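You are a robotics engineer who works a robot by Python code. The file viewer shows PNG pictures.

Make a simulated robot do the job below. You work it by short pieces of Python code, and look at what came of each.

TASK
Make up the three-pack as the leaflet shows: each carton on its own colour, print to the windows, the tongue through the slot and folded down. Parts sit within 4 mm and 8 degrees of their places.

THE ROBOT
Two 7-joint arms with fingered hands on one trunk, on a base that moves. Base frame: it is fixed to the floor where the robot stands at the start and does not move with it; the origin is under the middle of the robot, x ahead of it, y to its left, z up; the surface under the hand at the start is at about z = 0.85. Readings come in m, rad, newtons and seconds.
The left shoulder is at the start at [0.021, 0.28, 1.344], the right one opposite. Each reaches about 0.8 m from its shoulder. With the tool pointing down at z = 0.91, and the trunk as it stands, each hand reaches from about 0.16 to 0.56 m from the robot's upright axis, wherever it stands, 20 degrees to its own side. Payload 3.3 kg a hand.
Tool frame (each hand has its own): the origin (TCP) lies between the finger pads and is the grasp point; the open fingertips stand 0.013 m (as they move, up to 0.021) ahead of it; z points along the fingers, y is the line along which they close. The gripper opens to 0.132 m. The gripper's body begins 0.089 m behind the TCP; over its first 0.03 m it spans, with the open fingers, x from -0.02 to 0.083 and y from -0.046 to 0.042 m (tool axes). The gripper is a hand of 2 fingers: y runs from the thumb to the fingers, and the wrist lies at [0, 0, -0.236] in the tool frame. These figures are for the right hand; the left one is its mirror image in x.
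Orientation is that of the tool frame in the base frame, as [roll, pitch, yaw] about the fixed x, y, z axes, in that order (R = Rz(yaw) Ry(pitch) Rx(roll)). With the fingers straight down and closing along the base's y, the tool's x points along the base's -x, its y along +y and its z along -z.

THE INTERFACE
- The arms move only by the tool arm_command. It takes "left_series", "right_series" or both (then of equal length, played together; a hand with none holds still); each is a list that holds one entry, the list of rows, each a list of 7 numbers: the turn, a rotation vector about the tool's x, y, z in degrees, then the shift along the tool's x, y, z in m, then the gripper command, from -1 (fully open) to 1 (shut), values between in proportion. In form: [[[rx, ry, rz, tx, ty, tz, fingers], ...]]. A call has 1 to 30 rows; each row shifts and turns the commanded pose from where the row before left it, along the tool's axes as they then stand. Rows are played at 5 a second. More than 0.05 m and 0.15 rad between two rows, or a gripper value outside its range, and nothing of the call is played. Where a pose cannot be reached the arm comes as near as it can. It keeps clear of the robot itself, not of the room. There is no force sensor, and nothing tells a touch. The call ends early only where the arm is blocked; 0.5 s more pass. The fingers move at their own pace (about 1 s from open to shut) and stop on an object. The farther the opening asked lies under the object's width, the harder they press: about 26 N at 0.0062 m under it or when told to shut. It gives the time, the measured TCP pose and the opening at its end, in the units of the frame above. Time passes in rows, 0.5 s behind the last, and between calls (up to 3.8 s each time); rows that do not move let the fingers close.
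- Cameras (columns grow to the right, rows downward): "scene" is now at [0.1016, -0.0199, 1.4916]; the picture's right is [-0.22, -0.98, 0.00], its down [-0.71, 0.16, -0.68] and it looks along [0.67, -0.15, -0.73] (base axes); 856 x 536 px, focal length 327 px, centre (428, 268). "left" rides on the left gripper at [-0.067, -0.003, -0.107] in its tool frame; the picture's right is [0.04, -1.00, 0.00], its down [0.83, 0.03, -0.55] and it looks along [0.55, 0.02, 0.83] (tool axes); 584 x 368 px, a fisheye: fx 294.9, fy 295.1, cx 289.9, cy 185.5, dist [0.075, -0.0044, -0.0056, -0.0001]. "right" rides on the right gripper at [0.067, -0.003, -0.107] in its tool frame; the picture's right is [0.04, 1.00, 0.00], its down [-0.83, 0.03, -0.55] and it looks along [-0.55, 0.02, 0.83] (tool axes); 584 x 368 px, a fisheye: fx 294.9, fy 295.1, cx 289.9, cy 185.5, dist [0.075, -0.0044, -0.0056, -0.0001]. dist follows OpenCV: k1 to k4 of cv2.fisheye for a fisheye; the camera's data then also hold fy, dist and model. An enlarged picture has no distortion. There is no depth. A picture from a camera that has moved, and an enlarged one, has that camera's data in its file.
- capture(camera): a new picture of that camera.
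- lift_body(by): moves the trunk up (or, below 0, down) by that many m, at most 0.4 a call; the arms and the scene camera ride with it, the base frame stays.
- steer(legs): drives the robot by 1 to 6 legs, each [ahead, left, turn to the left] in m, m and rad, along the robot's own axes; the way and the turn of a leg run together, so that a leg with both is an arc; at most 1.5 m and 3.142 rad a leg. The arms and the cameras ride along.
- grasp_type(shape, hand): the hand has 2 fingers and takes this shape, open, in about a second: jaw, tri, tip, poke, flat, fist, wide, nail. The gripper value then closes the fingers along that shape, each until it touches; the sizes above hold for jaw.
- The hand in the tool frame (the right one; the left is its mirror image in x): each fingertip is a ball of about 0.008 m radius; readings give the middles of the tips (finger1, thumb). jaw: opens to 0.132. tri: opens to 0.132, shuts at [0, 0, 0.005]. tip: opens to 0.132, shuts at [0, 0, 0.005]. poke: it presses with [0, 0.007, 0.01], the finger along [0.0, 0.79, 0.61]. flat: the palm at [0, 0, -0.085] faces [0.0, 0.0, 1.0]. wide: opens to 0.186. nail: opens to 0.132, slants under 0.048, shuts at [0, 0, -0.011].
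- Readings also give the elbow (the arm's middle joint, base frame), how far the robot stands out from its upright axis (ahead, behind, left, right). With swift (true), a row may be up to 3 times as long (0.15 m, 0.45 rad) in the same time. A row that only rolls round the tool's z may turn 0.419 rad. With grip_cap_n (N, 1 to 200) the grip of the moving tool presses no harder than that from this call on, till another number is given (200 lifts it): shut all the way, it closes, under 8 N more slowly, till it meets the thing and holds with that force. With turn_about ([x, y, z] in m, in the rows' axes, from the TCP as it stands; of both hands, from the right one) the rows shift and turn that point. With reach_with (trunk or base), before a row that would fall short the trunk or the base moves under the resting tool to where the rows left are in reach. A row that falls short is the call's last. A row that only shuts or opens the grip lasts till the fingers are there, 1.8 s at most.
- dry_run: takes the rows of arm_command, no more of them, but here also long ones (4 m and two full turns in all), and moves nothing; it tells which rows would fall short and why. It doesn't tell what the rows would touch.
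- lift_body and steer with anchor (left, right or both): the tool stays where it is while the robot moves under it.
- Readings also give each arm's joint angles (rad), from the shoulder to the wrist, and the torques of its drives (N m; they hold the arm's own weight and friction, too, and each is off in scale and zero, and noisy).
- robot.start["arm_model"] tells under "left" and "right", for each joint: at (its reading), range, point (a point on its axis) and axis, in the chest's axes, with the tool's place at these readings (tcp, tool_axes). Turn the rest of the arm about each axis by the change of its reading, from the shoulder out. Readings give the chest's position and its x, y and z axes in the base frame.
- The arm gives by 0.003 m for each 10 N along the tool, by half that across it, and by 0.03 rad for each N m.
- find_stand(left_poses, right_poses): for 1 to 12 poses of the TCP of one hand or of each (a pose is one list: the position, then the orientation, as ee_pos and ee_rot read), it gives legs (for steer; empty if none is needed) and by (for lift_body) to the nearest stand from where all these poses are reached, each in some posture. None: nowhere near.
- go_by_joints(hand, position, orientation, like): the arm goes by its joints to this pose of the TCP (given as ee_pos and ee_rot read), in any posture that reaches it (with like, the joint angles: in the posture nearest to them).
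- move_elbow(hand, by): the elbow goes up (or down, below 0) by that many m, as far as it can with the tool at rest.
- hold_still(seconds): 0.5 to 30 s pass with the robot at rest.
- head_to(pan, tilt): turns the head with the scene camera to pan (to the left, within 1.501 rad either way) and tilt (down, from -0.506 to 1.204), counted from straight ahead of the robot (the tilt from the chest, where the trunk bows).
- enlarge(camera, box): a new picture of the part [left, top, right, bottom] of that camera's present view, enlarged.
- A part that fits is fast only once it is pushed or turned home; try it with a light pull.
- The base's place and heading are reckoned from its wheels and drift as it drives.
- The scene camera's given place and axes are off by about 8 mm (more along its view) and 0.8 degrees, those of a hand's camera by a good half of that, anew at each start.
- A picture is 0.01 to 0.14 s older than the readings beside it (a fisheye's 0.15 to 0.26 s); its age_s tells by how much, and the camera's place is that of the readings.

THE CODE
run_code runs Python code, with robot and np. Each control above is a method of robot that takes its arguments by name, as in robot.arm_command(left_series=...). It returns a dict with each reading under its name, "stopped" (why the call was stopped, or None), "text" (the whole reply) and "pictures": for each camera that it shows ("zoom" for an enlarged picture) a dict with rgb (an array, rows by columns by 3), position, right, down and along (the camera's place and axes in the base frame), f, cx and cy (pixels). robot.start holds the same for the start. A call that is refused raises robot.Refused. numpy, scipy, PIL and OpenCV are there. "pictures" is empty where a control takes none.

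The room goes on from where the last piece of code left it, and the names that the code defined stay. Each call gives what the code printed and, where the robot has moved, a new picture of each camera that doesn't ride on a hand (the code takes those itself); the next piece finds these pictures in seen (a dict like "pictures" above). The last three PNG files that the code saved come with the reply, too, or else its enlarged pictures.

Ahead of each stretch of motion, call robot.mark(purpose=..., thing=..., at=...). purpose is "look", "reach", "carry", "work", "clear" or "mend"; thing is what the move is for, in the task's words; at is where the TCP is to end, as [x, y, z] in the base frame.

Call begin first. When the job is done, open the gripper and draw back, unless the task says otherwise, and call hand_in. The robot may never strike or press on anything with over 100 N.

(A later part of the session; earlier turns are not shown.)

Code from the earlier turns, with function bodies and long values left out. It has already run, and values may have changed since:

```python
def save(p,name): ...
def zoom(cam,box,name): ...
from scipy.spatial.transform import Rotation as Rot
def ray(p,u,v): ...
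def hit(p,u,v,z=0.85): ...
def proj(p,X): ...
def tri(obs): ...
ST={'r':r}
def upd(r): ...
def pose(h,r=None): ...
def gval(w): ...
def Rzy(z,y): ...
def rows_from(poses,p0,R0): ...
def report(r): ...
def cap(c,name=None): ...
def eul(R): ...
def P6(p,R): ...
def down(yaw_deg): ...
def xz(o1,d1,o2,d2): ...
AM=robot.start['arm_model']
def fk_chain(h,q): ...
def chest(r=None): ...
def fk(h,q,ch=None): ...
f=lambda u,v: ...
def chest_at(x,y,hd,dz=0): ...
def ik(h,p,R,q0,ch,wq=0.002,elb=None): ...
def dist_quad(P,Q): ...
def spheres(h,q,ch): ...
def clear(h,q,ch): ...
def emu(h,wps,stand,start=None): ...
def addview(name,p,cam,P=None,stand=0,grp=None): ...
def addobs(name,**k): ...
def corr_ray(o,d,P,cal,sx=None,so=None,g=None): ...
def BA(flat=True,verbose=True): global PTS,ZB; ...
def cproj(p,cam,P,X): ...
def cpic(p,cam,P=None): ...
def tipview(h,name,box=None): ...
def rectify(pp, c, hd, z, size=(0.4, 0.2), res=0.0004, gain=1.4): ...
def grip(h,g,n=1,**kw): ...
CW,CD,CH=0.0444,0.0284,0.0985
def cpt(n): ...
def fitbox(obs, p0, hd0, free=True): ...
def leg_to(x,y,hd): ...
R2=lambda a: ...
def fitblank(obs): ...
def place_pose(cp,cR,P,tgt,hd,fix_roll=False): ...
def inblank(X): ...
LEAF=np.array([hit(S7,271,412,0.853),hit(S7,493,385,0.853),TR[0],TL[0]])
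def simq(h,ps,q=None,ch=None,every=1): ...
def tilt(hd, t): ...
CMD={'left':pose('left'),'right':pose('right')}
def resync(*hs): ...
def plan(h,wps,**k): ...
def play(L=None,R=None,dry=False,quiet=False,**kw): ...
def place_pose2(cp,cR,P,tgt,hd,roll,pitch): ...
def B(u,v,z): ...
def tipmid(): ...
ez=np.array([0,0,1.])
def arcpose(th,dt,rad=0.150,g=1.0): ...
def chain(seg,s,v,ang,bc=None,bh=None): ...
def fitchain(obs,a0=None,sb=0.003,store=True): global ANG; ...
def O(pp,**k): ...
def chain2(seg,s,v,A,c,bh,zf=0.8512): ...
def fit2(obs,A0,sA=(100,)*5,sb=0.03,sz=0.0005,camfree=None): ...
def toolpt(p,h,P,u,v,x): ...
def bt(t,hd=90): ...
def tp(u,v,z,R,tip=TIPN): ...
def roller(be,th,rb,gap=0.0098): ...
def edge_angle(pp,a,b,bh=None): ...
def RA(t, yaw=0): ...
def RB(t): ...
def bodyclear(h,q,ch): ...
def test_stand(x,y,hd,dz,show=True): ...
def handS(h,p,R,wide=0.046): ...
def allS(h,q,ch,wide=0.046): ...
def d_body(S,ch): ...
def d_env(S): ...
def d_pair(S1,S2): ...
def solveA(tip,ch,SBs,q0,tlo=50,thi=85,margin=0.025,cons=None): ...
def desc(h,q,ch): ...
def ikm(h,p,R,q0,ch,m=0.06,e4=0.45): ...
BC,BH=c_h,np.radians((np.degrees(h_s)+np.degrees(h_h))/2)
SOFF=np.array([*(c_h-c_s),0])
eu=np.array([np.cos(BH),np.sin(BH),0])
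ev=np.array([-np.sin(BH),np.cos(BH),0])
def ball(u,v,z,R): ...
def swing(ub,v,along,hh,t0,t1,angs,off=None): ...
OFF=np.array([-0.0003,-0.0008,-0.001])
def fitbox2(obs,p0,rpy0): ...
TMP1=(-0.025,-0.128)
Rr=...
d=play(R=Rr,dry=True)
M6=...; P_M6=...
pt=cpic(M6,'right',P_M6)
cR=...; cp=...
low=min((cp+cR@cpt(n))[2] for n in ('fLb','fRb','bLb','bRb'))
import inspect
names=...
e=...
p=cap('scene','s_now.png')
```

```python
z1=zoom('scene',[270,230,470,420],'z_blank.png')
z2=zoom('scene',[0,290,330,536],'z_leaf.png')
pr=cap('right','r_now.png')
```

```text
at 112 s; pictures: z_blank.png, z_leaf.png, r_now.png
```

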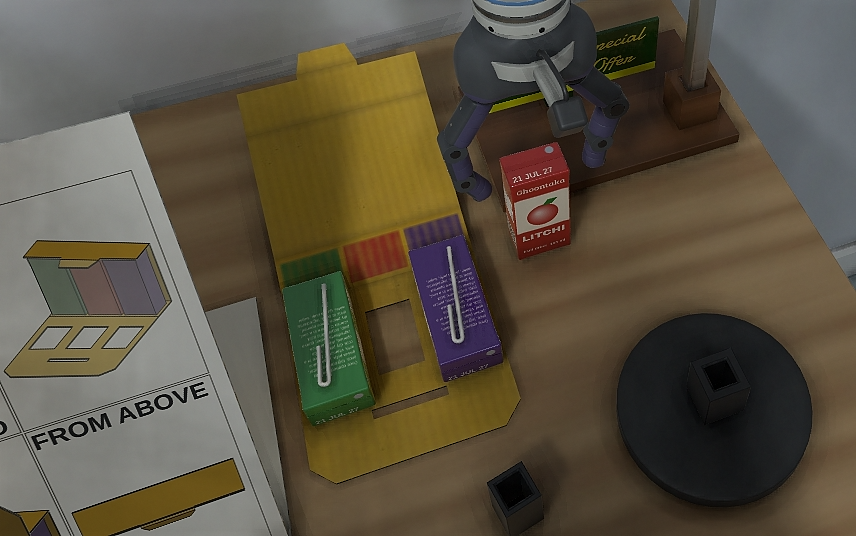

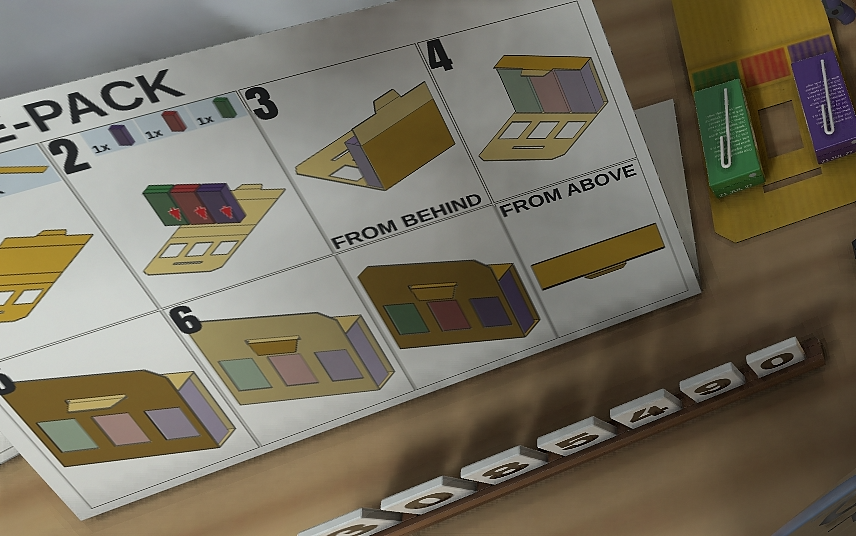

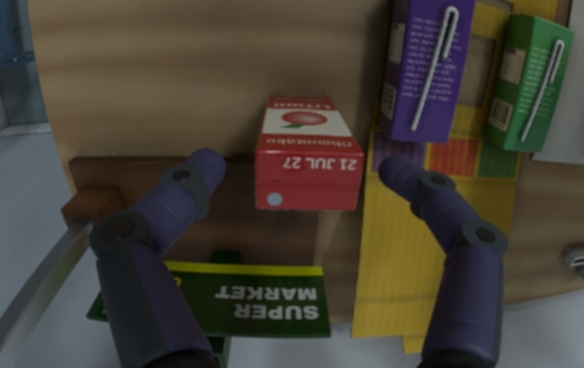

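```python
resync('right')
print(np.array(AM['right']['range']).round(2))
ch=chest(); q0=np.array(ST['r']['right_joint angles'])
def bts(t,s,hd=90):
    # s>0: wrist leans to the right (-v)
    return Rot.from_rotvec(eu*np.radians(s)).as_matrix()@bt(t,hd)
print(bts(0,10)[:,2]@ev)
for t in (15,5):
    R=bt(t); q,e=ik('right',ball(-0.105,-0.0465,0.865,R),R,q0,ch); print('purple',t,q.round(2),round(e,4))
for t in (10,0,-10,-20,-30):
    for s in (0,5,10):
        R=bts(t,s); q,e=ik('right',ball(-0.106,0.0475,0.865,R),R,q0,ch); S,_,_=allS('right',q,ch,0.062); d=d_env(S)
        print('green',t,s,q.round(2),round(e,4),round(d.min(),3),d.argmin())
```

```text
[[-1.15  2.97]
 [-0.4   2.57]
 [-2.57  2.57]
 [ 0.03  2.51]
 [-1.47  1.47]
 [-2.01  2.01]
 [-3.    3.  ]]
0.17364817766693033
purple 15 [ 1.41  0.32 -2.15  1.76 -1.05 -0.52  1.84] 0.0
purple 5 [ 1.43  0.37 -2.12  1.65 -0.99 -0.26  1.67] 0.0
green 10 0 [ 1.4   0.05 -2.09  1.37 -1.06 -0.24  1.75] 0.0 -0.003 19
green 10 5 [ 1.39  0.14 -2.07  1.48 -0.98 -0.32  1.74] 0.0 0.006 19
green 10 10 [ 1.38  0.24 -2.06  1.56 -0.88 -0.38  1.69] 0.0 0.015 19
green 0 0 [ 1.4   0.06 -2.08  1.21 -1.03  0.01  1.6 ] 0.0 0.004 24
green 0 5 [ 1.4   0.16 -2.05  1.33 -0.95 -0.05  1.59] 0.0 0.011 19
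green 0 10 [ 1.38  0.26 -2.03  1.42 -0.86 -0.11  1.56] 0.0 0.019 19
green -10 0 [ 1.39  0.   -2.14  0.95 -1.01  0.34  1.45] 0.0001 -0.019 13
green -10 5 [ 1.39  0.12 -2.07  1.09 -0.95  0.25  1.44] 0.0 0.001 13
green -10 10 [ 1.37  0.22 -2.04  1.2  -0.88  0.19  1.42] 0.0 0.021 13
green -20 0 [ 1.38 -0.14 -2.51  0.67 -0.78  0.86  1.51] 0.0002 -0.003 13
green -20 5 [ 1.38 -0.02 -2.31  0.77 -0.86  0.7   1.38] 0.0001 0.012 13
green -20 10 [ 1.36  0.1  -2.17  0.87 -0.86  0.59  1.31] 0.0001 0.029 13
green -30 0 [ 1.31 -0.15 -2.55  0.49 -0.82  1.08  1.41] 0.0228 0.006 10
green -30 5 [ 1.29 -0.12 -2.55  0.46 -0.74  1.12  1.4 ] 0.0121 0.015 10
green -30 10 [ 1.27 -0.09 -2.55  0.44 -0.63  1.15  1.41] 0.0022 0.029 10
at 112 s; pictures: none, as the robot has not moved
```

```python
R10=bt(10); g68=gval(0.068)
print(inblank(tipmid()))
p0=CMD['right'][0]
wp=[(p0-0.035*eu+0.02*ez,bt(2),g68),(ball(-0.098,-0.060,0.935,R10),R10,g68),(ball(-0.105,-0.0465,0.905,R10)-OFF,R10,g68)]
ps=plan('right',wp,v=0.022); print(len(ps))
for p,R,g in ps: print(inblank(p).round(0))
robot.mark(purpose='reach',thing='purple carton',at=[float(x) for x in ball(-0.105,-0.0465,0.865,R10)])
r=play(R=ps)
print(inblank(tipmid()))
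pr=cap('right','r1.png'); Pr=pose('right')
z1=zoom('scene',[290,260,450,410],'z1.png')
```

```text
[ -24.1482 -129.4338   89.0181]
9
[ -34. -130.  102.]
[ -52. -130.  113.]
[ -66. -126.  113.]
[ -78. -110.  109.]
[-88. -88. 102.]
[-96. -67.  93.]
[-101.  -55.   81.]
[-104.  -48.   66.]
[-105.  -45.   59.]
right err mm [ 0.0536  1.3052 -0.4316] deg [0.1214 0.3274 0.044 ]
stopped None t 114.5
left [0.4183 0.2007 1.28  ] [-3.136  0.523 -2.659] w 0.132 q [2.63, 0.78, -2.056, 2.126, -1.292, 0.262, -1.847] elb [0.0965, 0.2252, 1.5312]
right [ 0.604 -0.28   0.91 ] [ 3.139  0.169 -3.064] w 0.0689 q [1.548, 0.372, -2.121, 1.857, -1.08, -0.34, 1.855] elb [0.6227, -0.442, 1.3204]
base [0.1843, -0.2567, 0.475] chest [0.1898, -0.2558, 1.3414] [0.0057, 0.0036, 1.0] [-0.623, 0.138]
[-104.4003  -43.9647   53.3817]
at 115 s; pictures: scene, r1.png, z1.png
```

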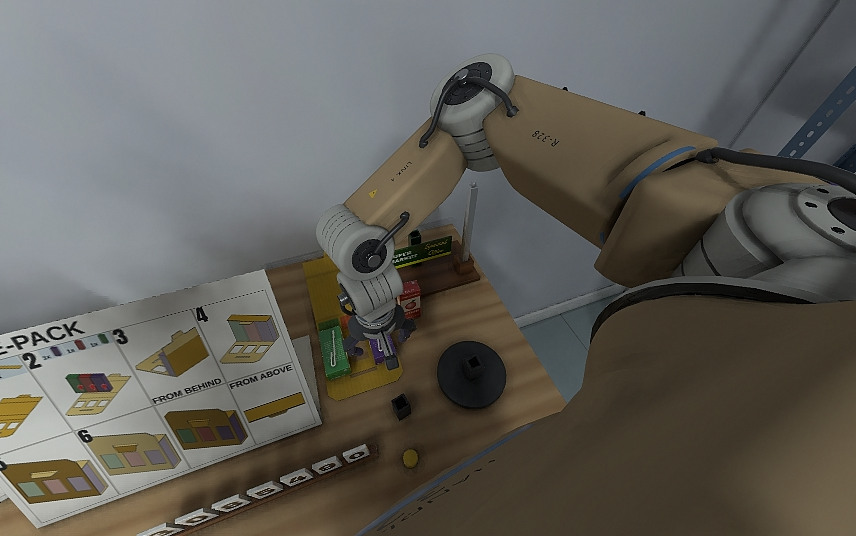

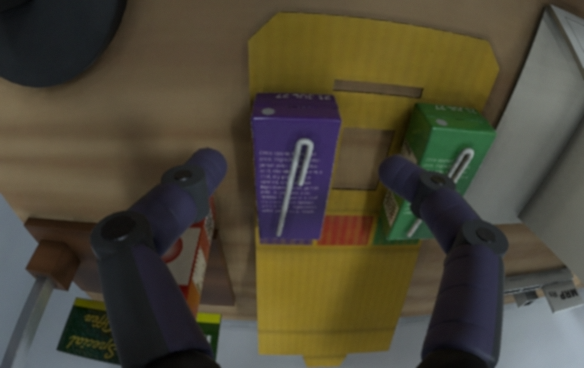

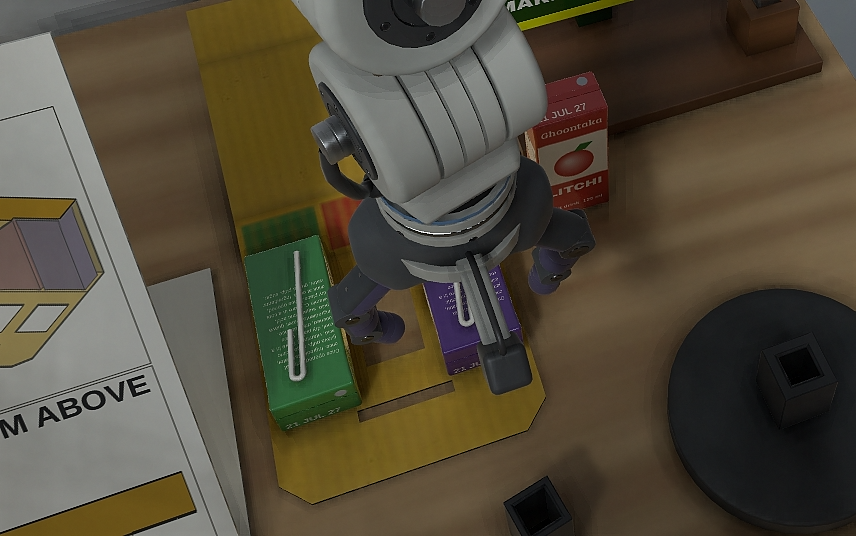

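```python
zr=zoom('right',[220,60,520,260],'zr.png'); zrc=cpic(zr,'right',pose('right')); print(zr['rgb'].shape)
```

```text
(584, 584, 3)
at 115 s; pictures: zr.png
```

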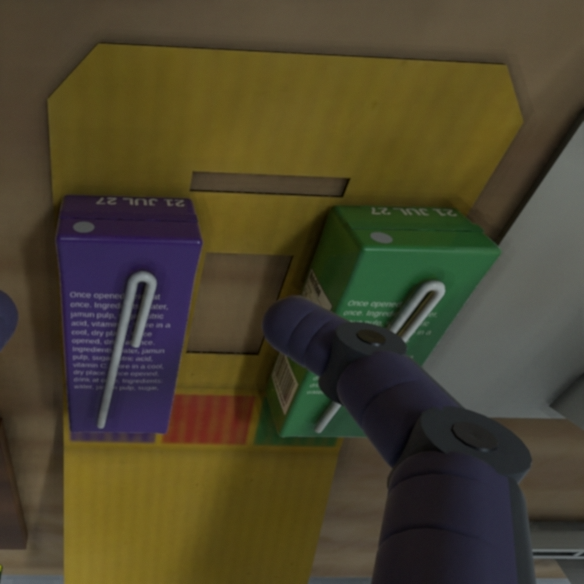

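```python
zt=ZB+0.0284
for n,(u,v,z) in dict(pTR=(55,238,zt),pTL=(202,242,zt),pBR=(69,432,zt),pBL=(168,433,zt),pTRlow=(64,196,ZB),pTLlow=(191,199,ZB),gTR=(363,248,zt),gTL=(501,251,zt),gBR=(280,436,zt),gTRlow=(332,206,ZB),gTLlow=(455,209,ZB),FRf=(99,44,ZB),FRs=(48,99,ZB),FLf=(506,65,ZB),FLs=(523,120,ZB),snR=(193,171,ZB),snL=(350,179,ZB)).items():
    print(n,inblank(hit(zrc,u,v,z)).round(1))
print(inblank(tipmid()))
```

```text
pTR [-116.   -71.9   28.4]
pTL [-116.4  -27.2   28.4]
pBR [-17.7 -70.4  28.4]
pBL [-18.5 -26.   28.4]
pTRlow [-115.7  -71.4    0. ]
pTLlow [-116.4  -27.1    0. ]
gTR [-116.3   23.    28.4]
gTL [-117.    66.7   28.4]
gBR [-18.   25.2  28.4]
gTRlow [-115.9   23.2    0. ]
gTLlow [-116.5   67.6    0. ]
FRf [-161.3  -60.     0. ]
FRs [-146.5  -75.1    0. ]
FLf [-161.3   57.9    0. ]
FLs [-146.8   72.6    0. ]
snR [-126.3  -28.     0. ]
snL [-125.8   25.8    0. ]
[-104.4003  -43.9647   53.3817]
at 115 s; pictures: none, as the robot has not moved
```

```python
ps=plan('right',[(ball(-0.104,-0.049,0.865,R10)-OFF,R10,gval(0.060))],v=0.012); print(len(ps))
r=play(R=ps); print(inblank(tipmid()))
r=grip('right',1.0,grip_cap_n=4); print(inblank(tipmid()))
pr=cap('right','r1.png')
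```

```text
5
right err mm [-2.0364  0.3206  0.5684] deg [0.1214 0.3274 0.044 ]
stopped None t 116.0
left [0.4183 0.2007 1.2801] [-3.136  0.523 -2.659] w 0.132 q [2.63, 0.78, -2.056, 2.126, -1.292, 0.262, -1.847] elb [0.0965, 0.2252, 1.5312]
right [ 0.6031 -0.2834  0.871 ] [ 3.139  0.169 -3.064] w 0.0594 q [1.447, 0.356, -2.15, 1.747, -1.004, -0.389, 1.768] elb [0.6156, -0.4431, 1.2882]
base [0.1843, -0.2567, 0.475] chest [0.1898, -0.2558, 1.3414] [0.0057, 0.0036, 1.0] [-0.623, 0.138]
[-105.1334  -47.1352   14.5564]
stopped None t 117.1
left [0.4184 0.2007 1.28  ] [-3.136  0.523 -2.659] w 0.132 q [2.63, 0.78, -2.056, 2.124, -1.292, 0.262, -1.847] elb [0.0965, 0.2252, 1.5312]
right [ 0.6037 -0.2832  0.8704] [ 3.139  0.169 -3.064] w 0.0425 q [1.445, 0.356, -2.15, 1.745, -1.0, -0.391, 1.766] elb [0.6156, -0.4431, 1.2882]
base [0.1843, -0.2567, 0.475] chest [0.1899, -0.2558, 1.3414] [0.0057, 0.0036, 1.0] [-0.623, 0.138]
[[0.0004, 0.0292, 0.0048], [-0.0004, -0.03, 0.0047]]
[-105.0132  -47.683    14.1746]
at 117 s; pictures: scene, r1.png
```

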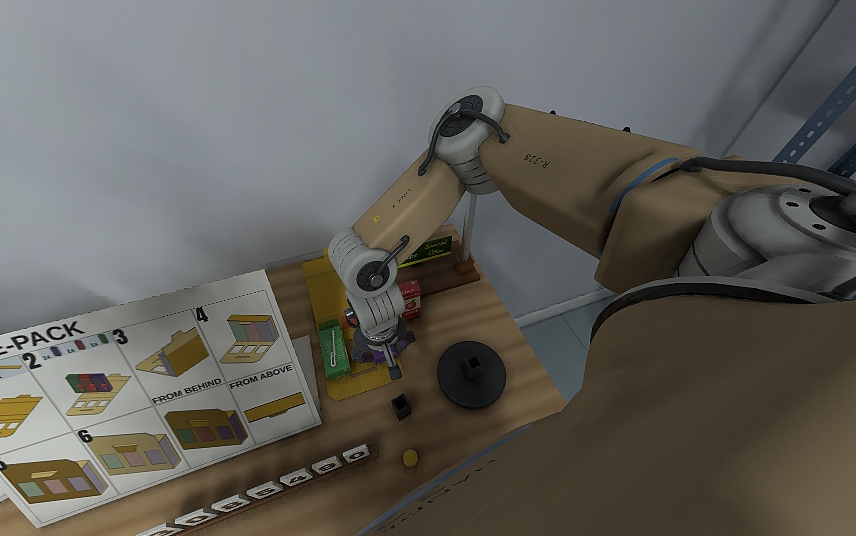

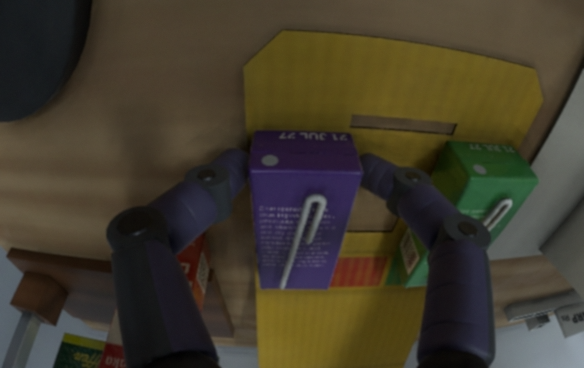

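```python
off=pose('right')[0]-CMD['right'][0]; print(off)
ps=swing(-0.018,-0.0477,0.087,0.014,10,0,[3,10,19,29,40,51,62,70],off=off)
R0_=bt(0)
rest=plan('right',[(ball(-0.043,-0.049,0.962,R0_)-off,R0_,1.0),(ball(-0.082,-0.072,0.968,R0_)-off,R0_,1.0),(ball(-0.092,-0.122,0.957,R0_)-off,R0_,1.0),(ball(-0.092,-0.125,0.941,R0_)-off,R0_,1.0)],start=(ps[-1][0],ps[-1][1]),v=0.014)
rest=[(p,R,1.0) for p,R,g in rest]
for p,R,g in ps+rest: print(inblank(p).round(0),g)
robot.mark(purpose='mend',thing='purple carton (stand it up again)',at=[float(x) for x in ball(-0.092,-0.125,0.937,R0_)])
r=play(R=ps+rest); print(inblank(tipmid()))
pr=cap('right','r1.png')
z1=zoom('scene',[290,260,490,410],'z1.png')
```

```text
[-0.0014  0.0005 -0.    ]
[-104.  -48.   23.] 1.0
[-101.  -48.   34.] 1.0
[-95. -48.  46.] 1.0
[-86. -48.  59.] 1.0
[-75. -48.  71.] 1.0
[-61. -48.  81.] 1.0
[-45. -48.  88.] 1.0
[-33. -48.  91.] 1.0
[-35. -48.  99.] 1.0
[-39. -49. 112.] 1.0
[-47. -51. 117.] 1.0
[-60. -56. 119.] 1.0
[-74. -64. 121.] 1.0
[-81. -73. 121.] 1.0
[-84. -86. 120.] 1.0
[ -88. -102.  118.] 1.0
[ -90. -116.  114.] 1.0
[ -91. -123.  109.] 1.0
[ -91. -125.   99.] 1.0
[ -91. -125.   94.] 1.0
right err mm [-0.5826  0.5278  0.5684] deg [-0.061   0.34    0.1906]
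stopped None t 122.2
left [0.4192 0.1997 1.2808] [-3.136  0.523 -2.659] w 0.132 q [2.625, 0.782, -2.058, 2.131, -1.288, 0.255, -1.843] elb [0.1007, 0.221, 1.5295]
right [ 0.6243 -0.3593  0.9461] [-3.141 -0.006 -3.061] w 0.0429 q [1.649, 0.696, -2.098, 1.906, -1.096, -0.096, 1.567] elb [0.6256, -0.5384, 1.3456]
base [0.1843, -0.2567, 0.475] chest [0.1904, -0.2569, 1.3424] [0.0059, 0.003, 1.0] [-0.623, 0.138]
[ -91.2752 -124.6618   90.1086]
at 122 s; pictures: scene, r1.png, z1.png
```

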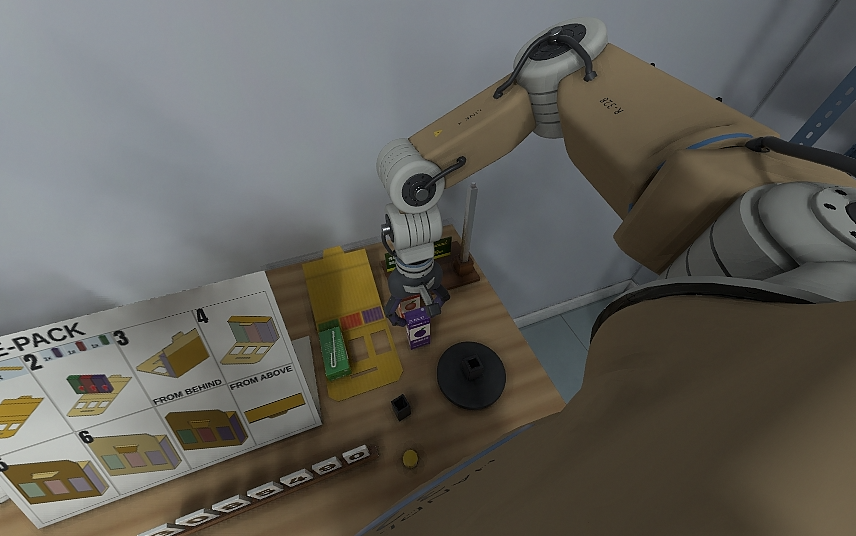

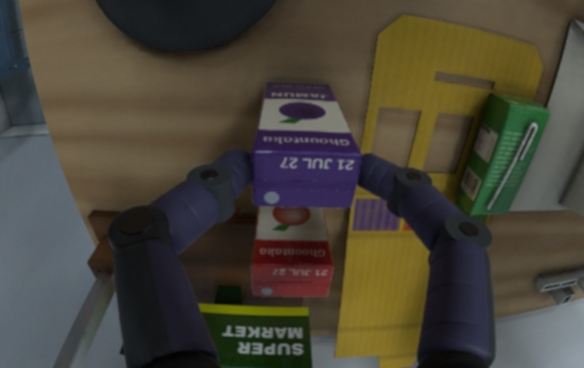

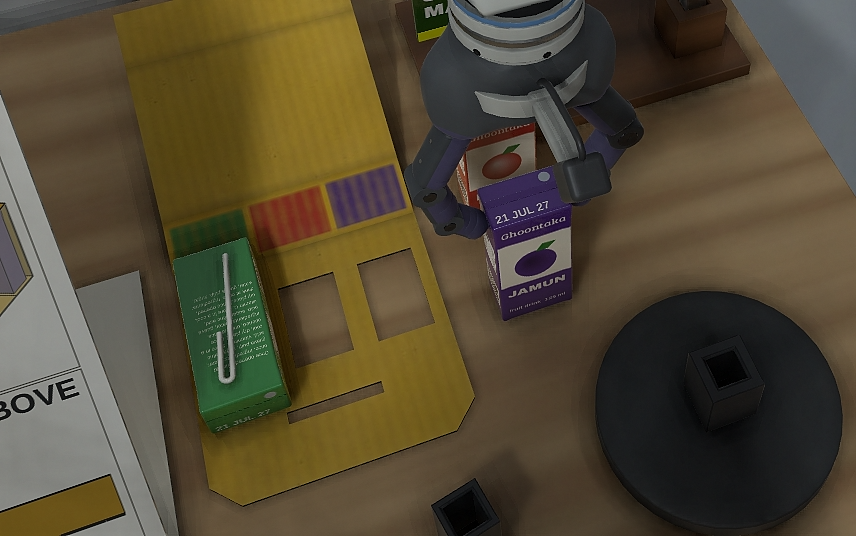

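```python
sc=cpic(seen['scene'],'scene'); sc['position']=sc['position']+SOFF*0
print(proj(sc,LEAF).round(1)); print([inblank(x).round(0) for x in LEAF])
Rg=bts(-5,10); g62=gval(0.062)
off=pose('right')[0]-CMD['right'][0]
pdown=CMD['right'][0]-0.0046*ez
wp=[(pdown+0.035*ez,R0_,g62),(ball(-0.07,-0.04,0.975,bts(-3,6)),bts(-3,6),g62),(ball(-0.075,0.035,0.93,Rg),Rg,g62),(ball(-0.092,0.042,0.90,Rg),Rg,g62)]
ps=plan('right',wp,start=(pdown,R0_),v=0.022)
ps2=plan('right',[(ball(-0.104,0.045,0.867,Rg),Rg,g62)],start=ps[-1][:2],v=0.012)
q=np.array(ST['r']['right_joint angles']); ch=chest()
for p,R,g in ps+ps2:
    q,e=ik('right',p,R,q,ch); S,_,_=allS('right',q,ch,0.064); d=d_env(S); print(inblank(p).round(0),q.round(2),round(e,4),round(d.min(),3),d.argmin())
```

```text
[[  38.6  529. ]
 [ 322.6  424.7]
 [ 265.6  272.1]
 [-106.7  364.7]]
[array([-197.,  516.,    1.]), array([-194.,   93.,    1.]), array([-47.,  94., 264.]), array([-50., 512., 264.])]
[ -91. -125.  103.] [ 1.67  0.7  -2.09  1.9  -1.11 -0.08  1.57] 0.0 0.149 17
[ -91. -125.  124.] [ 1.72  0.71 -2.08  1.94 -1.15 -0.04  1.59] 0.0 0.148 17
[ -89. -119.  126.] [ 1.72  0.71 -2.07  1.92 -1.14 -0.02  1.57] 0.0 0.142 17
[-83. -99. 127.] [ 1.71  0.67 -2.05  1.86 -1.12  0.02  1.56] 0.0 0.123 17
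[-76. -72. 128.] [ 1.7   0.61 -2.03  1.77 -1.1   0.06  1.55] 0.0 0.099 17
[-70. -47. 128.] [ 1.68  0.54 -2.01  1.69 -1.08  0.1   1.54] 0.0 0.076 17
[-69. -26. 126.] [ 1.66  0.49 -2.    1.62 -1.06  0.12  1.53] 0.0 0.058 17
[-69.  -4. 117.] [ 1.63  0.43 -2.    1.55 -1.04  0.14  1.52] 0.0 0.041 17
[-70.  17. 104.] [ 1.59  0.37 -2.    1.47 -1.01  0.14  1.51] 0.0 0.03 17
[-73.  31.  89.] [ 1.55  0.33 -2.    1.4  -0.97  0.15  1.5 ] 0.0 0.029 17
[-79.  38.  74.] [ 1.51  0.31 -2.01  1.37 -0.94  0.13  1.49] 0.0 0.028 19
[-87.  41.  60.] [ 1.48  0.29 -2.02  1.37 -0.92  0.1   1.5 ] 0.0 0.025 19
[-92.  42.  53.] [ 1.46  0.29 -2.02  1.37 -0.91  0.09  1.5 ] 0.0 0.024 19
[-93.  42.  48.] [ 1.45  0.28 -2.02  1.36 -0.9   0.08  1.5 ] 0.0 0.024 19
[-97.  43.  39.] [ 1.43  0.27 -2.03  1.35 -0.89  0.07  1.5 ] 0.0 0.025 19
[-100.   44.   30.] [ 1.41  0.26 -2.04  1.33 -0.87  0.06  1.49] 0.0 0.025 19
[-102.   44.   23.] [ 1.39  0.25 -2.04  1.32 -0.86  0.05  1.49] 0.0 0.025 19
[-104.   45.   20.] [ 1.39  0.25 -2.04  1.32 -0.86  0.05  1.49] 0.0 0.025 19
at 122 s; pictures: none, as the robot has not moved
```

```python
r=play(R=[(CMD['right'][0]-0.0028*ez,R0_,1.0),(pdown,R0_,1.0)]); print(inblank(tipmid()))
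r=grip('right',g62,grip_cap_n=12)
robot.mark(purpose='reach',thing='green carton',at=[float(x) for x in ball(-0.104,0.045,0.867,Rg)])
ps=[(p,R,g62) for p,R,g in ps]
r=play(R=ps); print(inblank(tipmid()))
pr=cap('right','r1.png')
z1=zoom('scene',[290,260,490,410],'z1.png')
zr=zoom('right',[170,30,450,290],'zr.png'); zrc=cpic(zr,'right',pose('right'))
```

```text
right err mm [-0.6826  1.2278  2.1684] deg [-0.0519  0.2258  0.1905]
stopped None t 122.9
left [0.4187 0.1998 1.2809] [-3.136  0.523 -2.659] w 0.132 q [2.623, 0.782, -2.058, 2.131, -1.286, 0.253, -1.843] elb [0.1007, 0.221, 1.5295]
right [ 0.6242 -0.3586  0.9431] [-3.141 -0.004 -3.061] w 0.0431 q [1.641, 0.693, -2.1, 1.897, -1.091, -0.099, 1.562] elb [0.624, -0.5374, 1.3464]
base [0.1843, -0.2567, 0.475] chest [0.1901, -0.2573, 1.3431] [0.0053, 0.003, 1.0] [-0.623, 0.138]
[ -91.312  -123.9561   87.1083]
stopped None t 123.9
left [0.4191 0.1997 1.2808] [-3.136  0.523 -2.659] w 0.132 q [2.625, 0.782, -2.058, 2.131, -1.288, 0.255, -1.843] elb [0.1007, 0.221, 1.5295]
right [ 0.6238 -0.3596  0.942 ] [-3.141 -0.006 -3.061] w 0.0614 q [1.635, 0.693, -2.1, 1.895, -1.089, -0.103, 1.562] elb [0.6244, -0.5369, 1.3442]
base [0.1843, -0.2567, 0.475] chest [0.1914, -0.2571, 1.343] [0.0057, 0.003, 1.0] [-0.623, 0.138]
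[[-0.0007, 0.037, 0.0052], [-0.0002, -0.0389, 0.0045]]
right err mm [0.3933 1.0559 0.9331] deg [ 0.126   0.1302 -0.1189]
stopped None t 127.7
left [0.4205 0.2004 1.2802] [-3.136  0.523 -2.659] w 0.132 q [2.634, 0.778, -2.054, 2.122, -1.293, 0.267, -1.848] elb [0.0984, 0.2227, 1.5282]
right [ 0.6114 -0.1925  0.9054] [ 2.964 -0.088 -3.051] w 0.0613 q [1.482, 0.302, -2.019, 1.417, -0.911, 0.075, 1.529] elb [0.6104, -0.4216, 1.3041]
base [0.1843, -0.2567, 0.475] chest [0.1909, -0.2554, 1.3392] [0.0059, 0.0038, 1.0] [-0.623, 0.138]
[-91.3569  43.4248  49.192 ]
at 128 s; pictures: scene, r1.png, z1.png, zr.png
```

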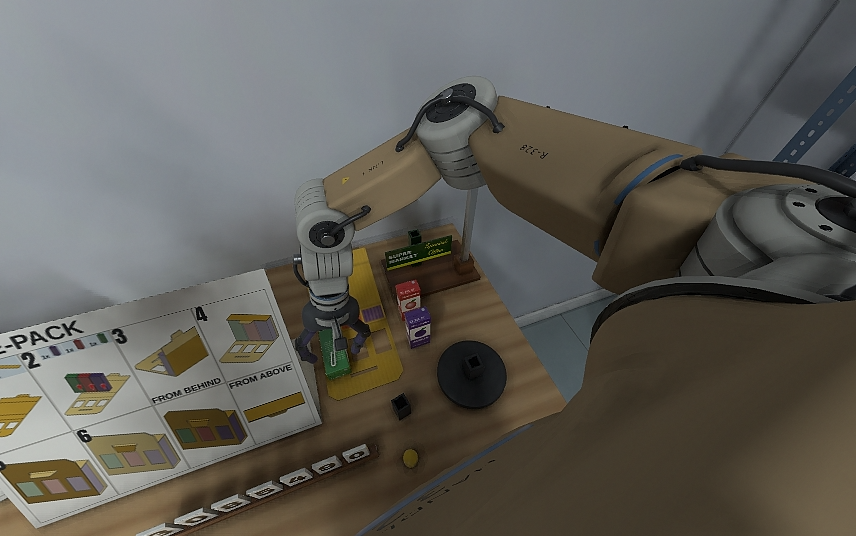

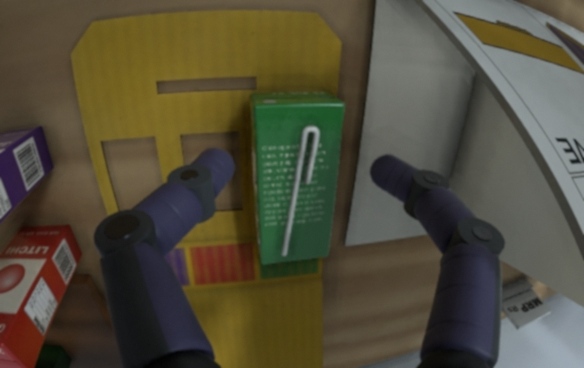

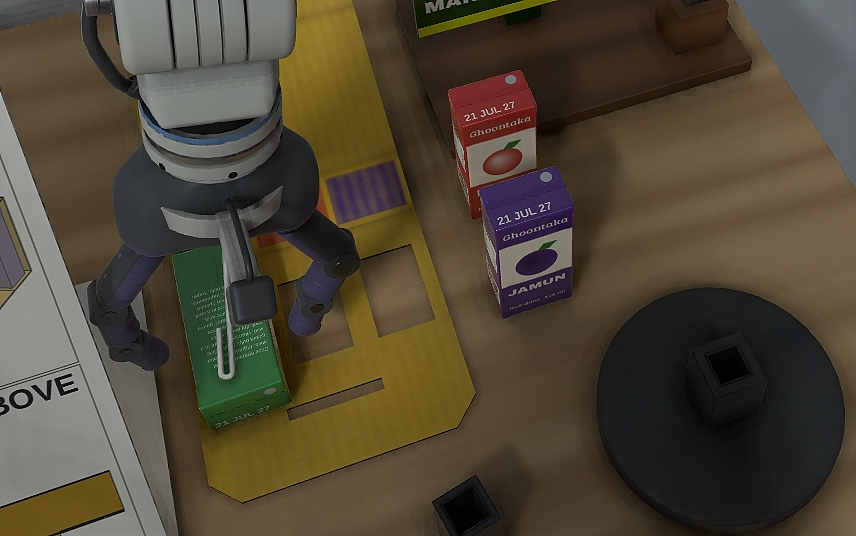

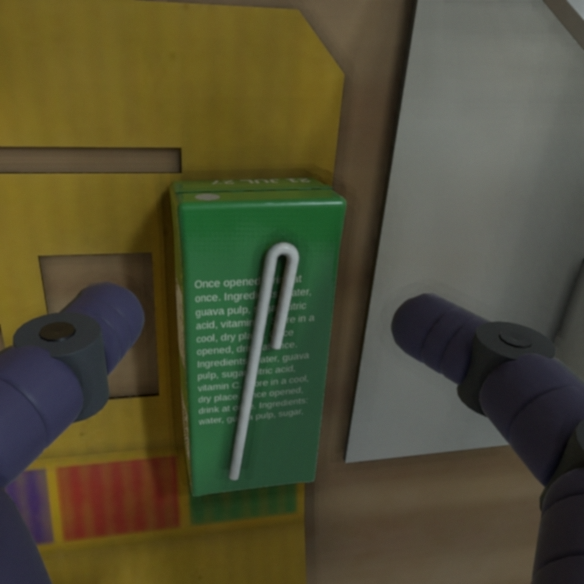

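```python
for n,(u,v,z) in dict(gTR=(179,204,zt),gTL=(347,202,zt),gBR=(191,495,zt),gBL=(315,481,zt),gTRlow=(173,183,ZB),FLf=(298,10,ZB),FLs=(344,74,ZB),snL=(181,148,ZB),sfL=(181,172,ZB)).items():
    print(n,inblank(hit(zrc,u,v,z)).round(1))
print(pose('right')[0]-CMD['right'][0])
```

```text
gTR [-116.8   22.6   28.4]
gTL [-117.1   67.4   28.4]
gBR [-18.   24.8  28.4]
gBL [-18.2  69.2  28.4]
gTRlow [-116.2   23.2    0. ]
FLf [-161.7   57.9    0. ]
FLs [-146.9   73.     0. ]
snL [-126.1   25.8    0. ]
sfL [-119.4   25.6    0. ]
[0.0004 0.0011 0.0009]
at 128 s; pictures: none, as the robot has not moved
```

```python
def Rsw(a,t,s=10):
    a=np.radians(a); s=np.radians(s)
    y=np.cos(s)*ev+np.sin(s)*(np.cos(a)*ez+np.sin(a)*eu)
    z=eu*np.sin(np.radians(t))-ez*np.cos(np.radians(t)); z=z-y*(z@y)
    return Rzy(z,y)
print(np.degrees(Rot.from_matrix(Rsw(0,-5).T@Rg).as_rotvec()))
def swing2(ub,v,along,hh,angs,ts,off):
    out=[]
    for a,t in zip(angs,ts):
        R=Rsw(a,t); a_=np.radians(a)
        out.append((ball(ub-along*np.cos(a_)+hh*np.sin(a_),v+0.002*(1-np.cos(a_)),0.8517+along*np.sin(a_)+hh*np.cos(a_),R)-off,R,1.0))
    return out
angs=[3,10,19,29,40,51,62,71,78]; ts=[-5,-5,-5,-6,-8,-10,-11,-11,-10]
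sw=swing2(-0.018,0.0453,0.087,0.0153,angs,ts,np.zeros(3))
Re=Rsw(90,-7)
sw+=[(ball(-0.009,0.0474,0.9445,Rsw(85,-8)),Rsw(85,-8),1.0),(ball(0.001,0.0474,0.946,Re),Re,1.0)]
q=np.array(ST['r']['right_joint angles']); ch=chest()
for p,R,g in sw:
    q,e=ik('right',p,R,q,ch); S,_,_=allS('right',q,ch,0.06); d=d_env(S); print(inblank(p).round(0),q.round(2),round(e,4),round(d.min(),3),d.argmin())
ps=plan('right',[(ball(-0.105,0.0450,0.867,Rg),Rg,gval(0.058))],v=0.012); print(len(ps))
r=play(R=ps); print(inblank(tipmid()))
r=grip('right',1.0,grip_cap_n=4); print(inblank(tipmid()))
pr=cap('right','r1.png')
```

```text
[-0.     -0.0767  0.    ]
[-104.   45.   24.] [ 1.41  0.26 -2.04  1.35 -0.86  0.05  1.51] 0.0 0.024 19
[-101.   45.   35.] [ 1.43  0.27 -2.03  1.37 -0.89  0.05  1.54] 0.0 0.022 19
[-95.  45.  47.] [ 1.46  0.28 -2.02  1.38 -0.92  0.06  1.57] 0.0 0.021 19
[-86.  45.  60.] [ 1.48  0.27 -2.01  1.34 -0.95  0.12  1.58] 0.0 0.022 19
[-74.  45.  72.] [ 1.51  0.24 -2.01  1.25 -0.99  0.22  1.56] 0.0 0.025 19
[-60.  46.  82.] [ 1.53  0.19 -2.04  1.11 -1.02  0.35  1.51] 0.0 0.025 24
[-45.  46.  89.] [ 1.54  0.12 -2.1   0.94 -1.04  0.48  1.47] 0.0 0.025 22
[-31.  47.  92.] [ 1.54  0.04 -2.19  0.79 -1.05  0.6   1.44] 0.0 0.019 22
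[-20.  47.  93.] [ 1.54 -0.03 -2.29  0.68 -1.03  0.69  1.43] 0.0 0.017 22
[-8. 48. 97.] [ 1.54 -0.09 -2.39  0.59 -1.01  0.76  1.45] 0.0 0.014 22
[ 2. 48. 99.] [ 1.53 -0.14 -2.52  0.51 -0.94  0.87  1.5 ] 0.0 0.015 22
5
right err mm [0.6861 0.7683 1.2331] deg [ 0.0123  0.1198 -0.109 ]
stopped None t 128.9
left [0.4203 0.2004 1.2803] [-3.136  0.523 -2.659] w 0.132 q [2.634, 0.778, -2.054, 2.122, -1.293, 0.267, -1.848] elb [0.0984, 0.2227, 1.5282]
right [ 0.5985 -0.1908  0.8727] [ 2.966 -0.088 -3.051] w 0.0588 q [1.403, 0.267, -2.033, 1.367, -0.869, 0.031, 1.513] elb [0.6078, -0.4167, 1.2807]
base [0.1843, -0.2567, 0.475] chest [0.1907, -0.2554, 1.3393] [0.0058, 0.0038, 1.0] [-0.623, 0.138]
[-105.1954   46.1645   15.8872]
stopped None t 130.0
left [0.4205 0.2004 1.2802] [-3.136  0.523 -2.659] w 0.132 q [2.634, 0.778, -2.054, 2.122, -1.293, 0.267, -1.848] elb [0.0984, 0.2227, 1.5282]
right [ 0.597  -0.19    0.8731] [ 2.964 -0.088 -3.051] w 0.0431 q [1.401, 0.267, -2.033, 1.367, -0.867, 0.03, 1.511] elb [0.6078, -0.4167, 1.2807]
base [0.1843, -0.2567, 0.475] chest [0.1909, -0.2553, 1.3392] [0.0059, 0.0038, 1.0] [-0.623, 0.138]
[[0.0003, 0.0285, 0.0047], [0.0003, -0.0299, 0.005]]
[-106.0297   46.3016   16.7059]
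at 130 s; pictures: scene, r1.png
```

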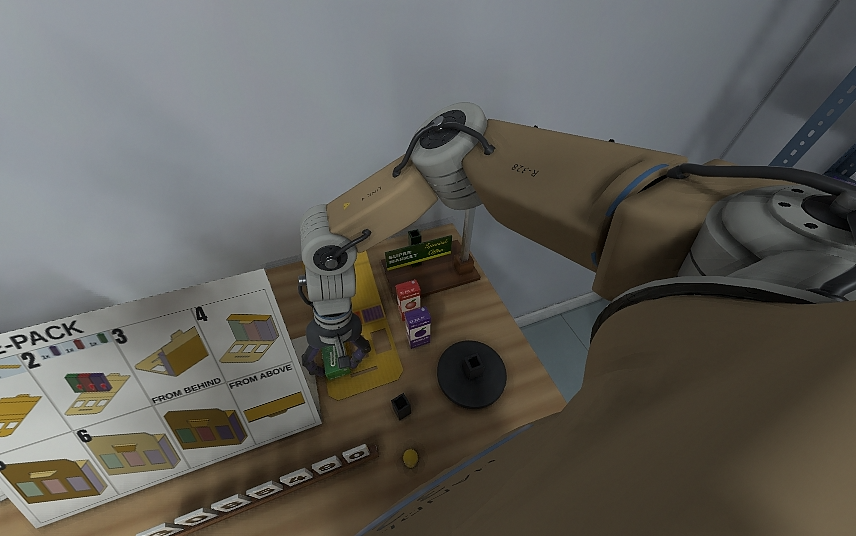

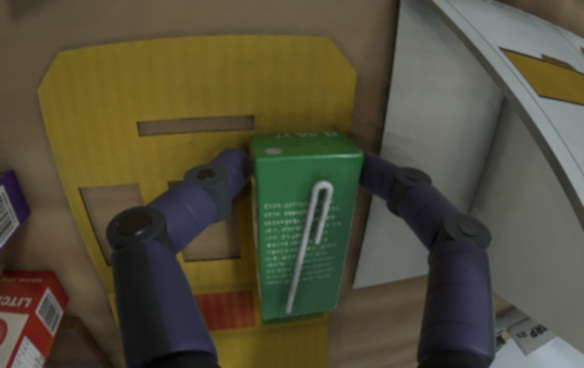

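```python
off=pose('right')[0]-CMD['right'][0]; print(off)
ts=[-5,-5,-5,-6,-7,-8,-8,-7,-6]
sw=swing2(-0.018,0.0460,0.088,0.0163,angs,ts,off)
Re=Rsw(90,-4)
sw+=[(ball(-0.010,0.0474,0.9455,Rsw(85,-5))-off,Rsw(85,-5),1.0),(ball(-0.003,0.0474,0.947,Re)-off,Re,1.0),(ball(-0.001,0.0474,0.9465,Re)-off,Re,1.0)]
robot.mark(purpose='mend',thing='green carton (stand it on its green field)',at=[float(x) for x in ball(-0.001,0.0474,0.9395,Re)])
r=play(R=sw); print(inblank(tipmid()))
pr=cap('right','r1.png')
z1=zoom('scene',[290,260,490,410],'z1.png')
zr=zoom('right',[150,20,450,280],'zr.png'); zrc=cpic(zr,'right',pose('right'))
```

```text
[-0.0008  0.0016  0.0016]
right err mm [ 0.1592  1.8961 -0.8562] deg [-0.0048  0.3023  0.0982]
stopped None t 133.4
left [0.4203 0.2008 1.2801] [-3.134  0.524 -2.659] w 0.132 q [2.627, 0.784, -2.056, 2.135, -1.288, 0.257, -1.841] elb [0.0964, 0.225, 1.5312]
right [ 0.7022 -0.1801  0.9485] [-3.141 -0.074  3.046] w 0.043 q [1.536, -0.073, -2.262, 0.62, -1.103, 0.586, 1.403] elb [0.5688, -0.3256, 1.3148]
base [0.1843, -0.2567, 0.475] chest [0.191, -0.254, 1.342] [0.0059, 0.0042, 1.0] [-0.623, 0.138]
[-0.4167 47.3141 92.1438]
at 133 s; pictures: scene, r1.png, z1.png, zr.png
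```

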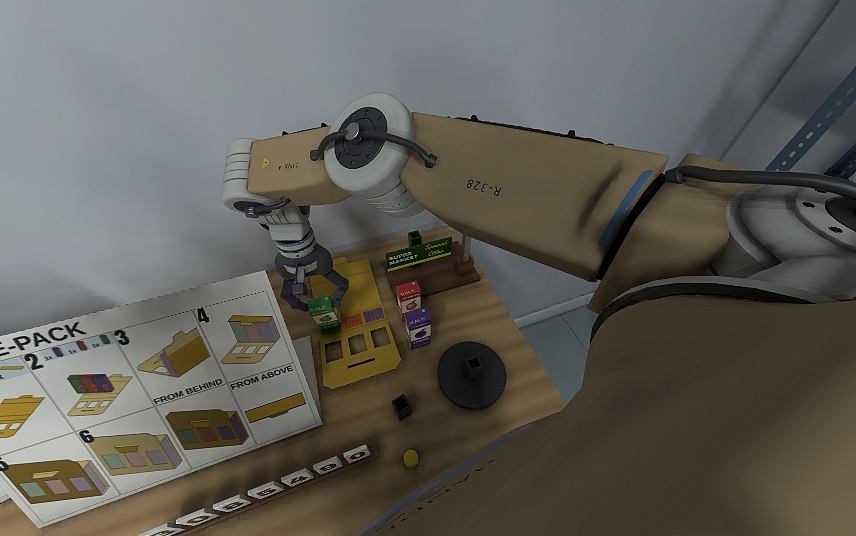

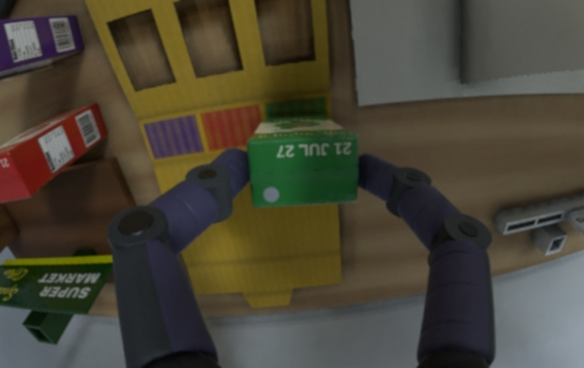

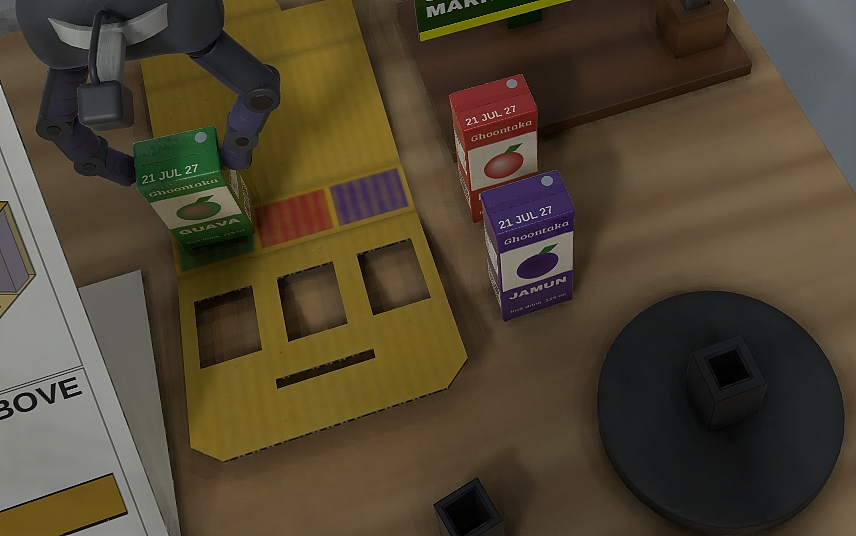

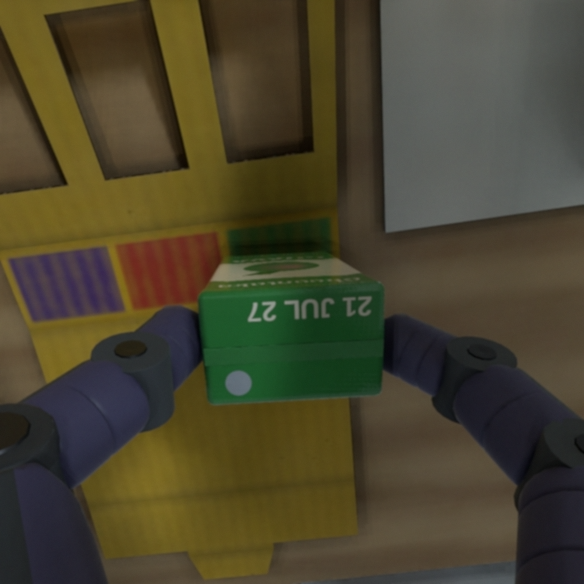

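```python
def scz(box,name):
    z=zoom('scene',box,name); c=cpic(z,'scene'); c['position']=c['position']+SOFF; return c
zs=scz([295,280,415,355],'zs.png')
zr2=zoom('right',[135,70,375,220],'zr2.png'); zr2c=cpic(zr2,'right',pose('right'))
```

```text
at 133 s; pictures: zs.png, zr2.png
```

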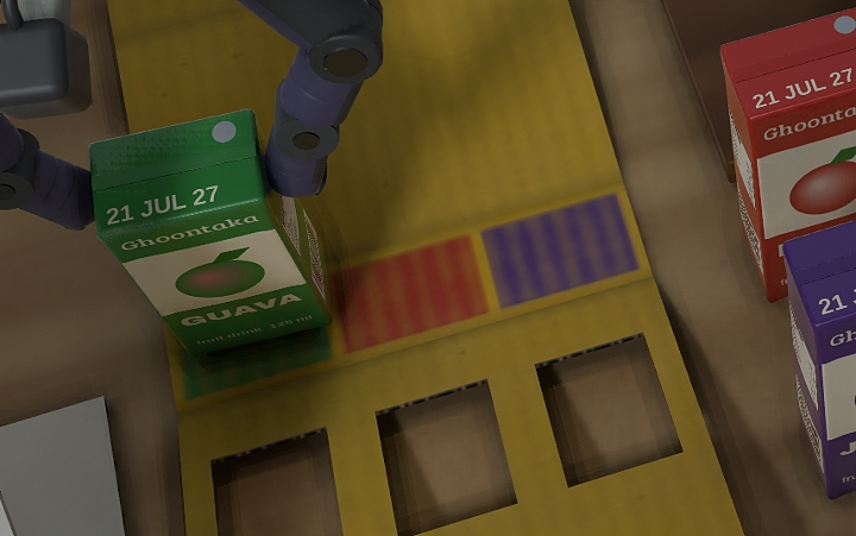

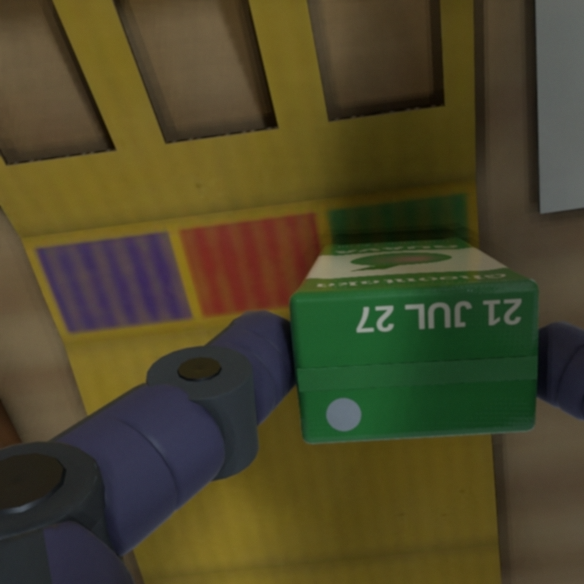

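```python
for nm,pp,d in (('hand',zr2c,dict(pnR=(36,247),pfR=(68,333),pnL=(168,232),pfL=(192,319),rnR=(180,230),rnL=(316,213),gnR=(328,211),gnL=(468,194))),('scene',zs,dict(pnR=(639,268),pfR=(616,194),pnL=(501,309),pfL=(481,231),rnR=(490,311),rnL=(346,353),gnR=(333,357),gnL=(186,399)))):
    for n,uv in d.items(): print(nm,n,inblank(hit(pp,*uv,ZB)).round(1))
oh=O(zr2c,fRt=(290,294),fLt=(540,281),bRt=(303,444),bLt=(536,430),fRb=(328,244),fLb=(463,234))
os_=O(zs,bLt=(89,143),bRt=(254,108),fLt=(95,233),fRt=(266,196),fLb=(193,357),fRb=(330,322))
p0=B(0.005,0.048,0.856)
print('hand'); a=fitbox2(oh,p0,[0,0,4.4]); print('scene'); a=fitbox2(os_,p0,[0,0,4.4]); print('both'); cp,cR=fitbox2(oh+os_,p0,[0,0,4.4])
```

```text
hand pnR [-11.4 -70.9   0. ]
hand pfR [ 19.7 -72.    0. ]
hand pnL [-10.4 -26.6   0. ]
hand pfL [ 20.5 -27.3   0. ]
hand rnR [-10.5 -22.5   0. ]
hand rnL [-10.   22.4   0. ]
hand gnR [-10.1  26.3   0. ]
hand gnL [-9.4 71.5  0. ]
scene pnR [-13.2 -71.    0. ]
scene pfR [ 16.8 -71.2   0. ]
scene pnL [-13.2 -26.5   0. ]
scene pfL [ 17.5 -26.9   0. ]
scene rnR [-12.7 -23.1   0. ]
scene rnL [-12.5  21.9   0. ]
scene gnR [-12.5  26.    0. ]
scene gnL [-12.   70.5   0. ]
hand
bottom [14.4 45.7  7.7] top [ -5.3  48.6 105.2] rpy rel blank [ -0.8 -11.5  -4.6] rms 0.88
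scene
bottom [16.3 44.6  0.7] top [-3.1 48.3 98.2] rpy rel blank [ -1.2 -11.4  -4.6] rms 0.65
both
bottom [14.4 45.6  7.1] top [ -5.1  48.6 104.6] rpy rel blank [ -0.8 -11.4  -4.6] rms 1.57
at 133 s; pictures: none, as the robot has not moved
```

```python
P=pose('right'); off=P[0]-CMD['right'][0]; print(off)
bm=tipmid(); bl=cR.T@(bm-cp); yl=cR.T@P[1][:,1]; print('ball in carton',bl*1000,'y',yl)
hdg=BH-np.radians(0.7); ft=B(0.0045,0.0487,ZB)
def carton_hand(pitch,dz,t):
    Rt=Rot.from_euler('z',hdg).as_matrix()@Rot.from_euler('y',pitch,degrees=True).as_matrix()
    edge=ft+Rot.from_euler('z',hdg).apply([-CD/2,0,0])
    c=edge+Rt@np.array([CD/2,0,0]); bb=c+Rt@np.array([bl[0],bl[1],0.0875]); y=Rt@yl
    z=eu*np.sin(np.radians(t))-ez*np.cos(np.radians(t)); z=z-y*(z@y); R=Rzy(z,y)
    return (bb+dz*ez-R@np.array([0,-0.0007,0.0048])-off,R,1.0)
ps=[carton_hand(-11.4,0.004,-3),carton_hand(-11.4,0.003,-3),carton_hand(-11.4,0.0,-3),carton_hand(-11.4,-0.0008,-3),carton_hand(-8,-0.0008,-3),carton_hand(-4,-0.0008,-2.5),carton_hand(-1,-0.0008,-2),carton_hand(0,-0.0008,-2)]
ps[0]=((ps[0][0]+CMD['right'][0])/2,ps[0][1],1.0)
for p,R,g in ps: print(inblank(p).round(1),eul(R))
r=play(R=ps); print(inblank(tipmid()))
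zs=scz([295,280,415,355],'zs.png')
zr2=zoom('right',[135,70,375,220],'zr2.png'); zr2c=cpic(zr2,'right',pose('right'))
```

```text
[ 0.0002  0.0019 -0.0009]
ball in carton [ 2.213  -0.6889 86.3192] y [ 0.0906  0.9959 -0.0046]
[-5.4 46.5 98.2] [3.128189399057745, -0.05209161873942025, 3.1174996440587286]
[-10.9  46.9  97.7] [3.128189399057745, -0.05209161873942025, 3.1174996440587286]
[-10.9  46.9  94.7] [3.128189399057745, -0.05209161873942025, 3.1174996440587286]
[-10.9  46.9  93.9] [3.128189399057745, -0.05209161873942025, 3.1174996440587286]
[-5.6 46.9 93.8] [3.1335410964138215, -0.05208677350770885, 3.1165875782124606]
[ 0.5 46.8 93.3] [3.139872499976834, -0.0434024651450291, 3.115903613363917]
[ 5.1 46.8 92.6] [-3.1385606591087294, -0.03472136577399354, 3.115757928511658]
[ 6.6 46.8 92.4] [-3.1369779982780877, -0.0347214069634727, 3.11576940339251]
right err mm [-1.8523  0.6976 -0.7921] deg [ 0.1192  0.1275 -0.0482]
stopped None t 135.1
left [0.4202 0.2007 1.2802] [-3.137  0.525 -2.658] w 0.132 q [2.627, 0.782, -2.056, 2.133, -1.288, 0.257, -1.84] elb [0.0987, 0.2228, 1.5327]
right [ 0.7067 -0.18    0.9431] [-3.139 -0.037  3.115] w 0.043 q [1.525, -0.086, -2.274, 0.607, -1.089, 0.557, 1.344] elb [0.5654, -0.3228, 1.3104]
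base [0.1843, -0.2567, 0.475] chest [0.1908, -0.2541, 1.342] [0.0057, 0.0042, 1.0] [-0.623, 0.138]
[ 4.2959 46.9867 86.7242]
at 135 s; pictures: scene, zs.png, zr2.png
```

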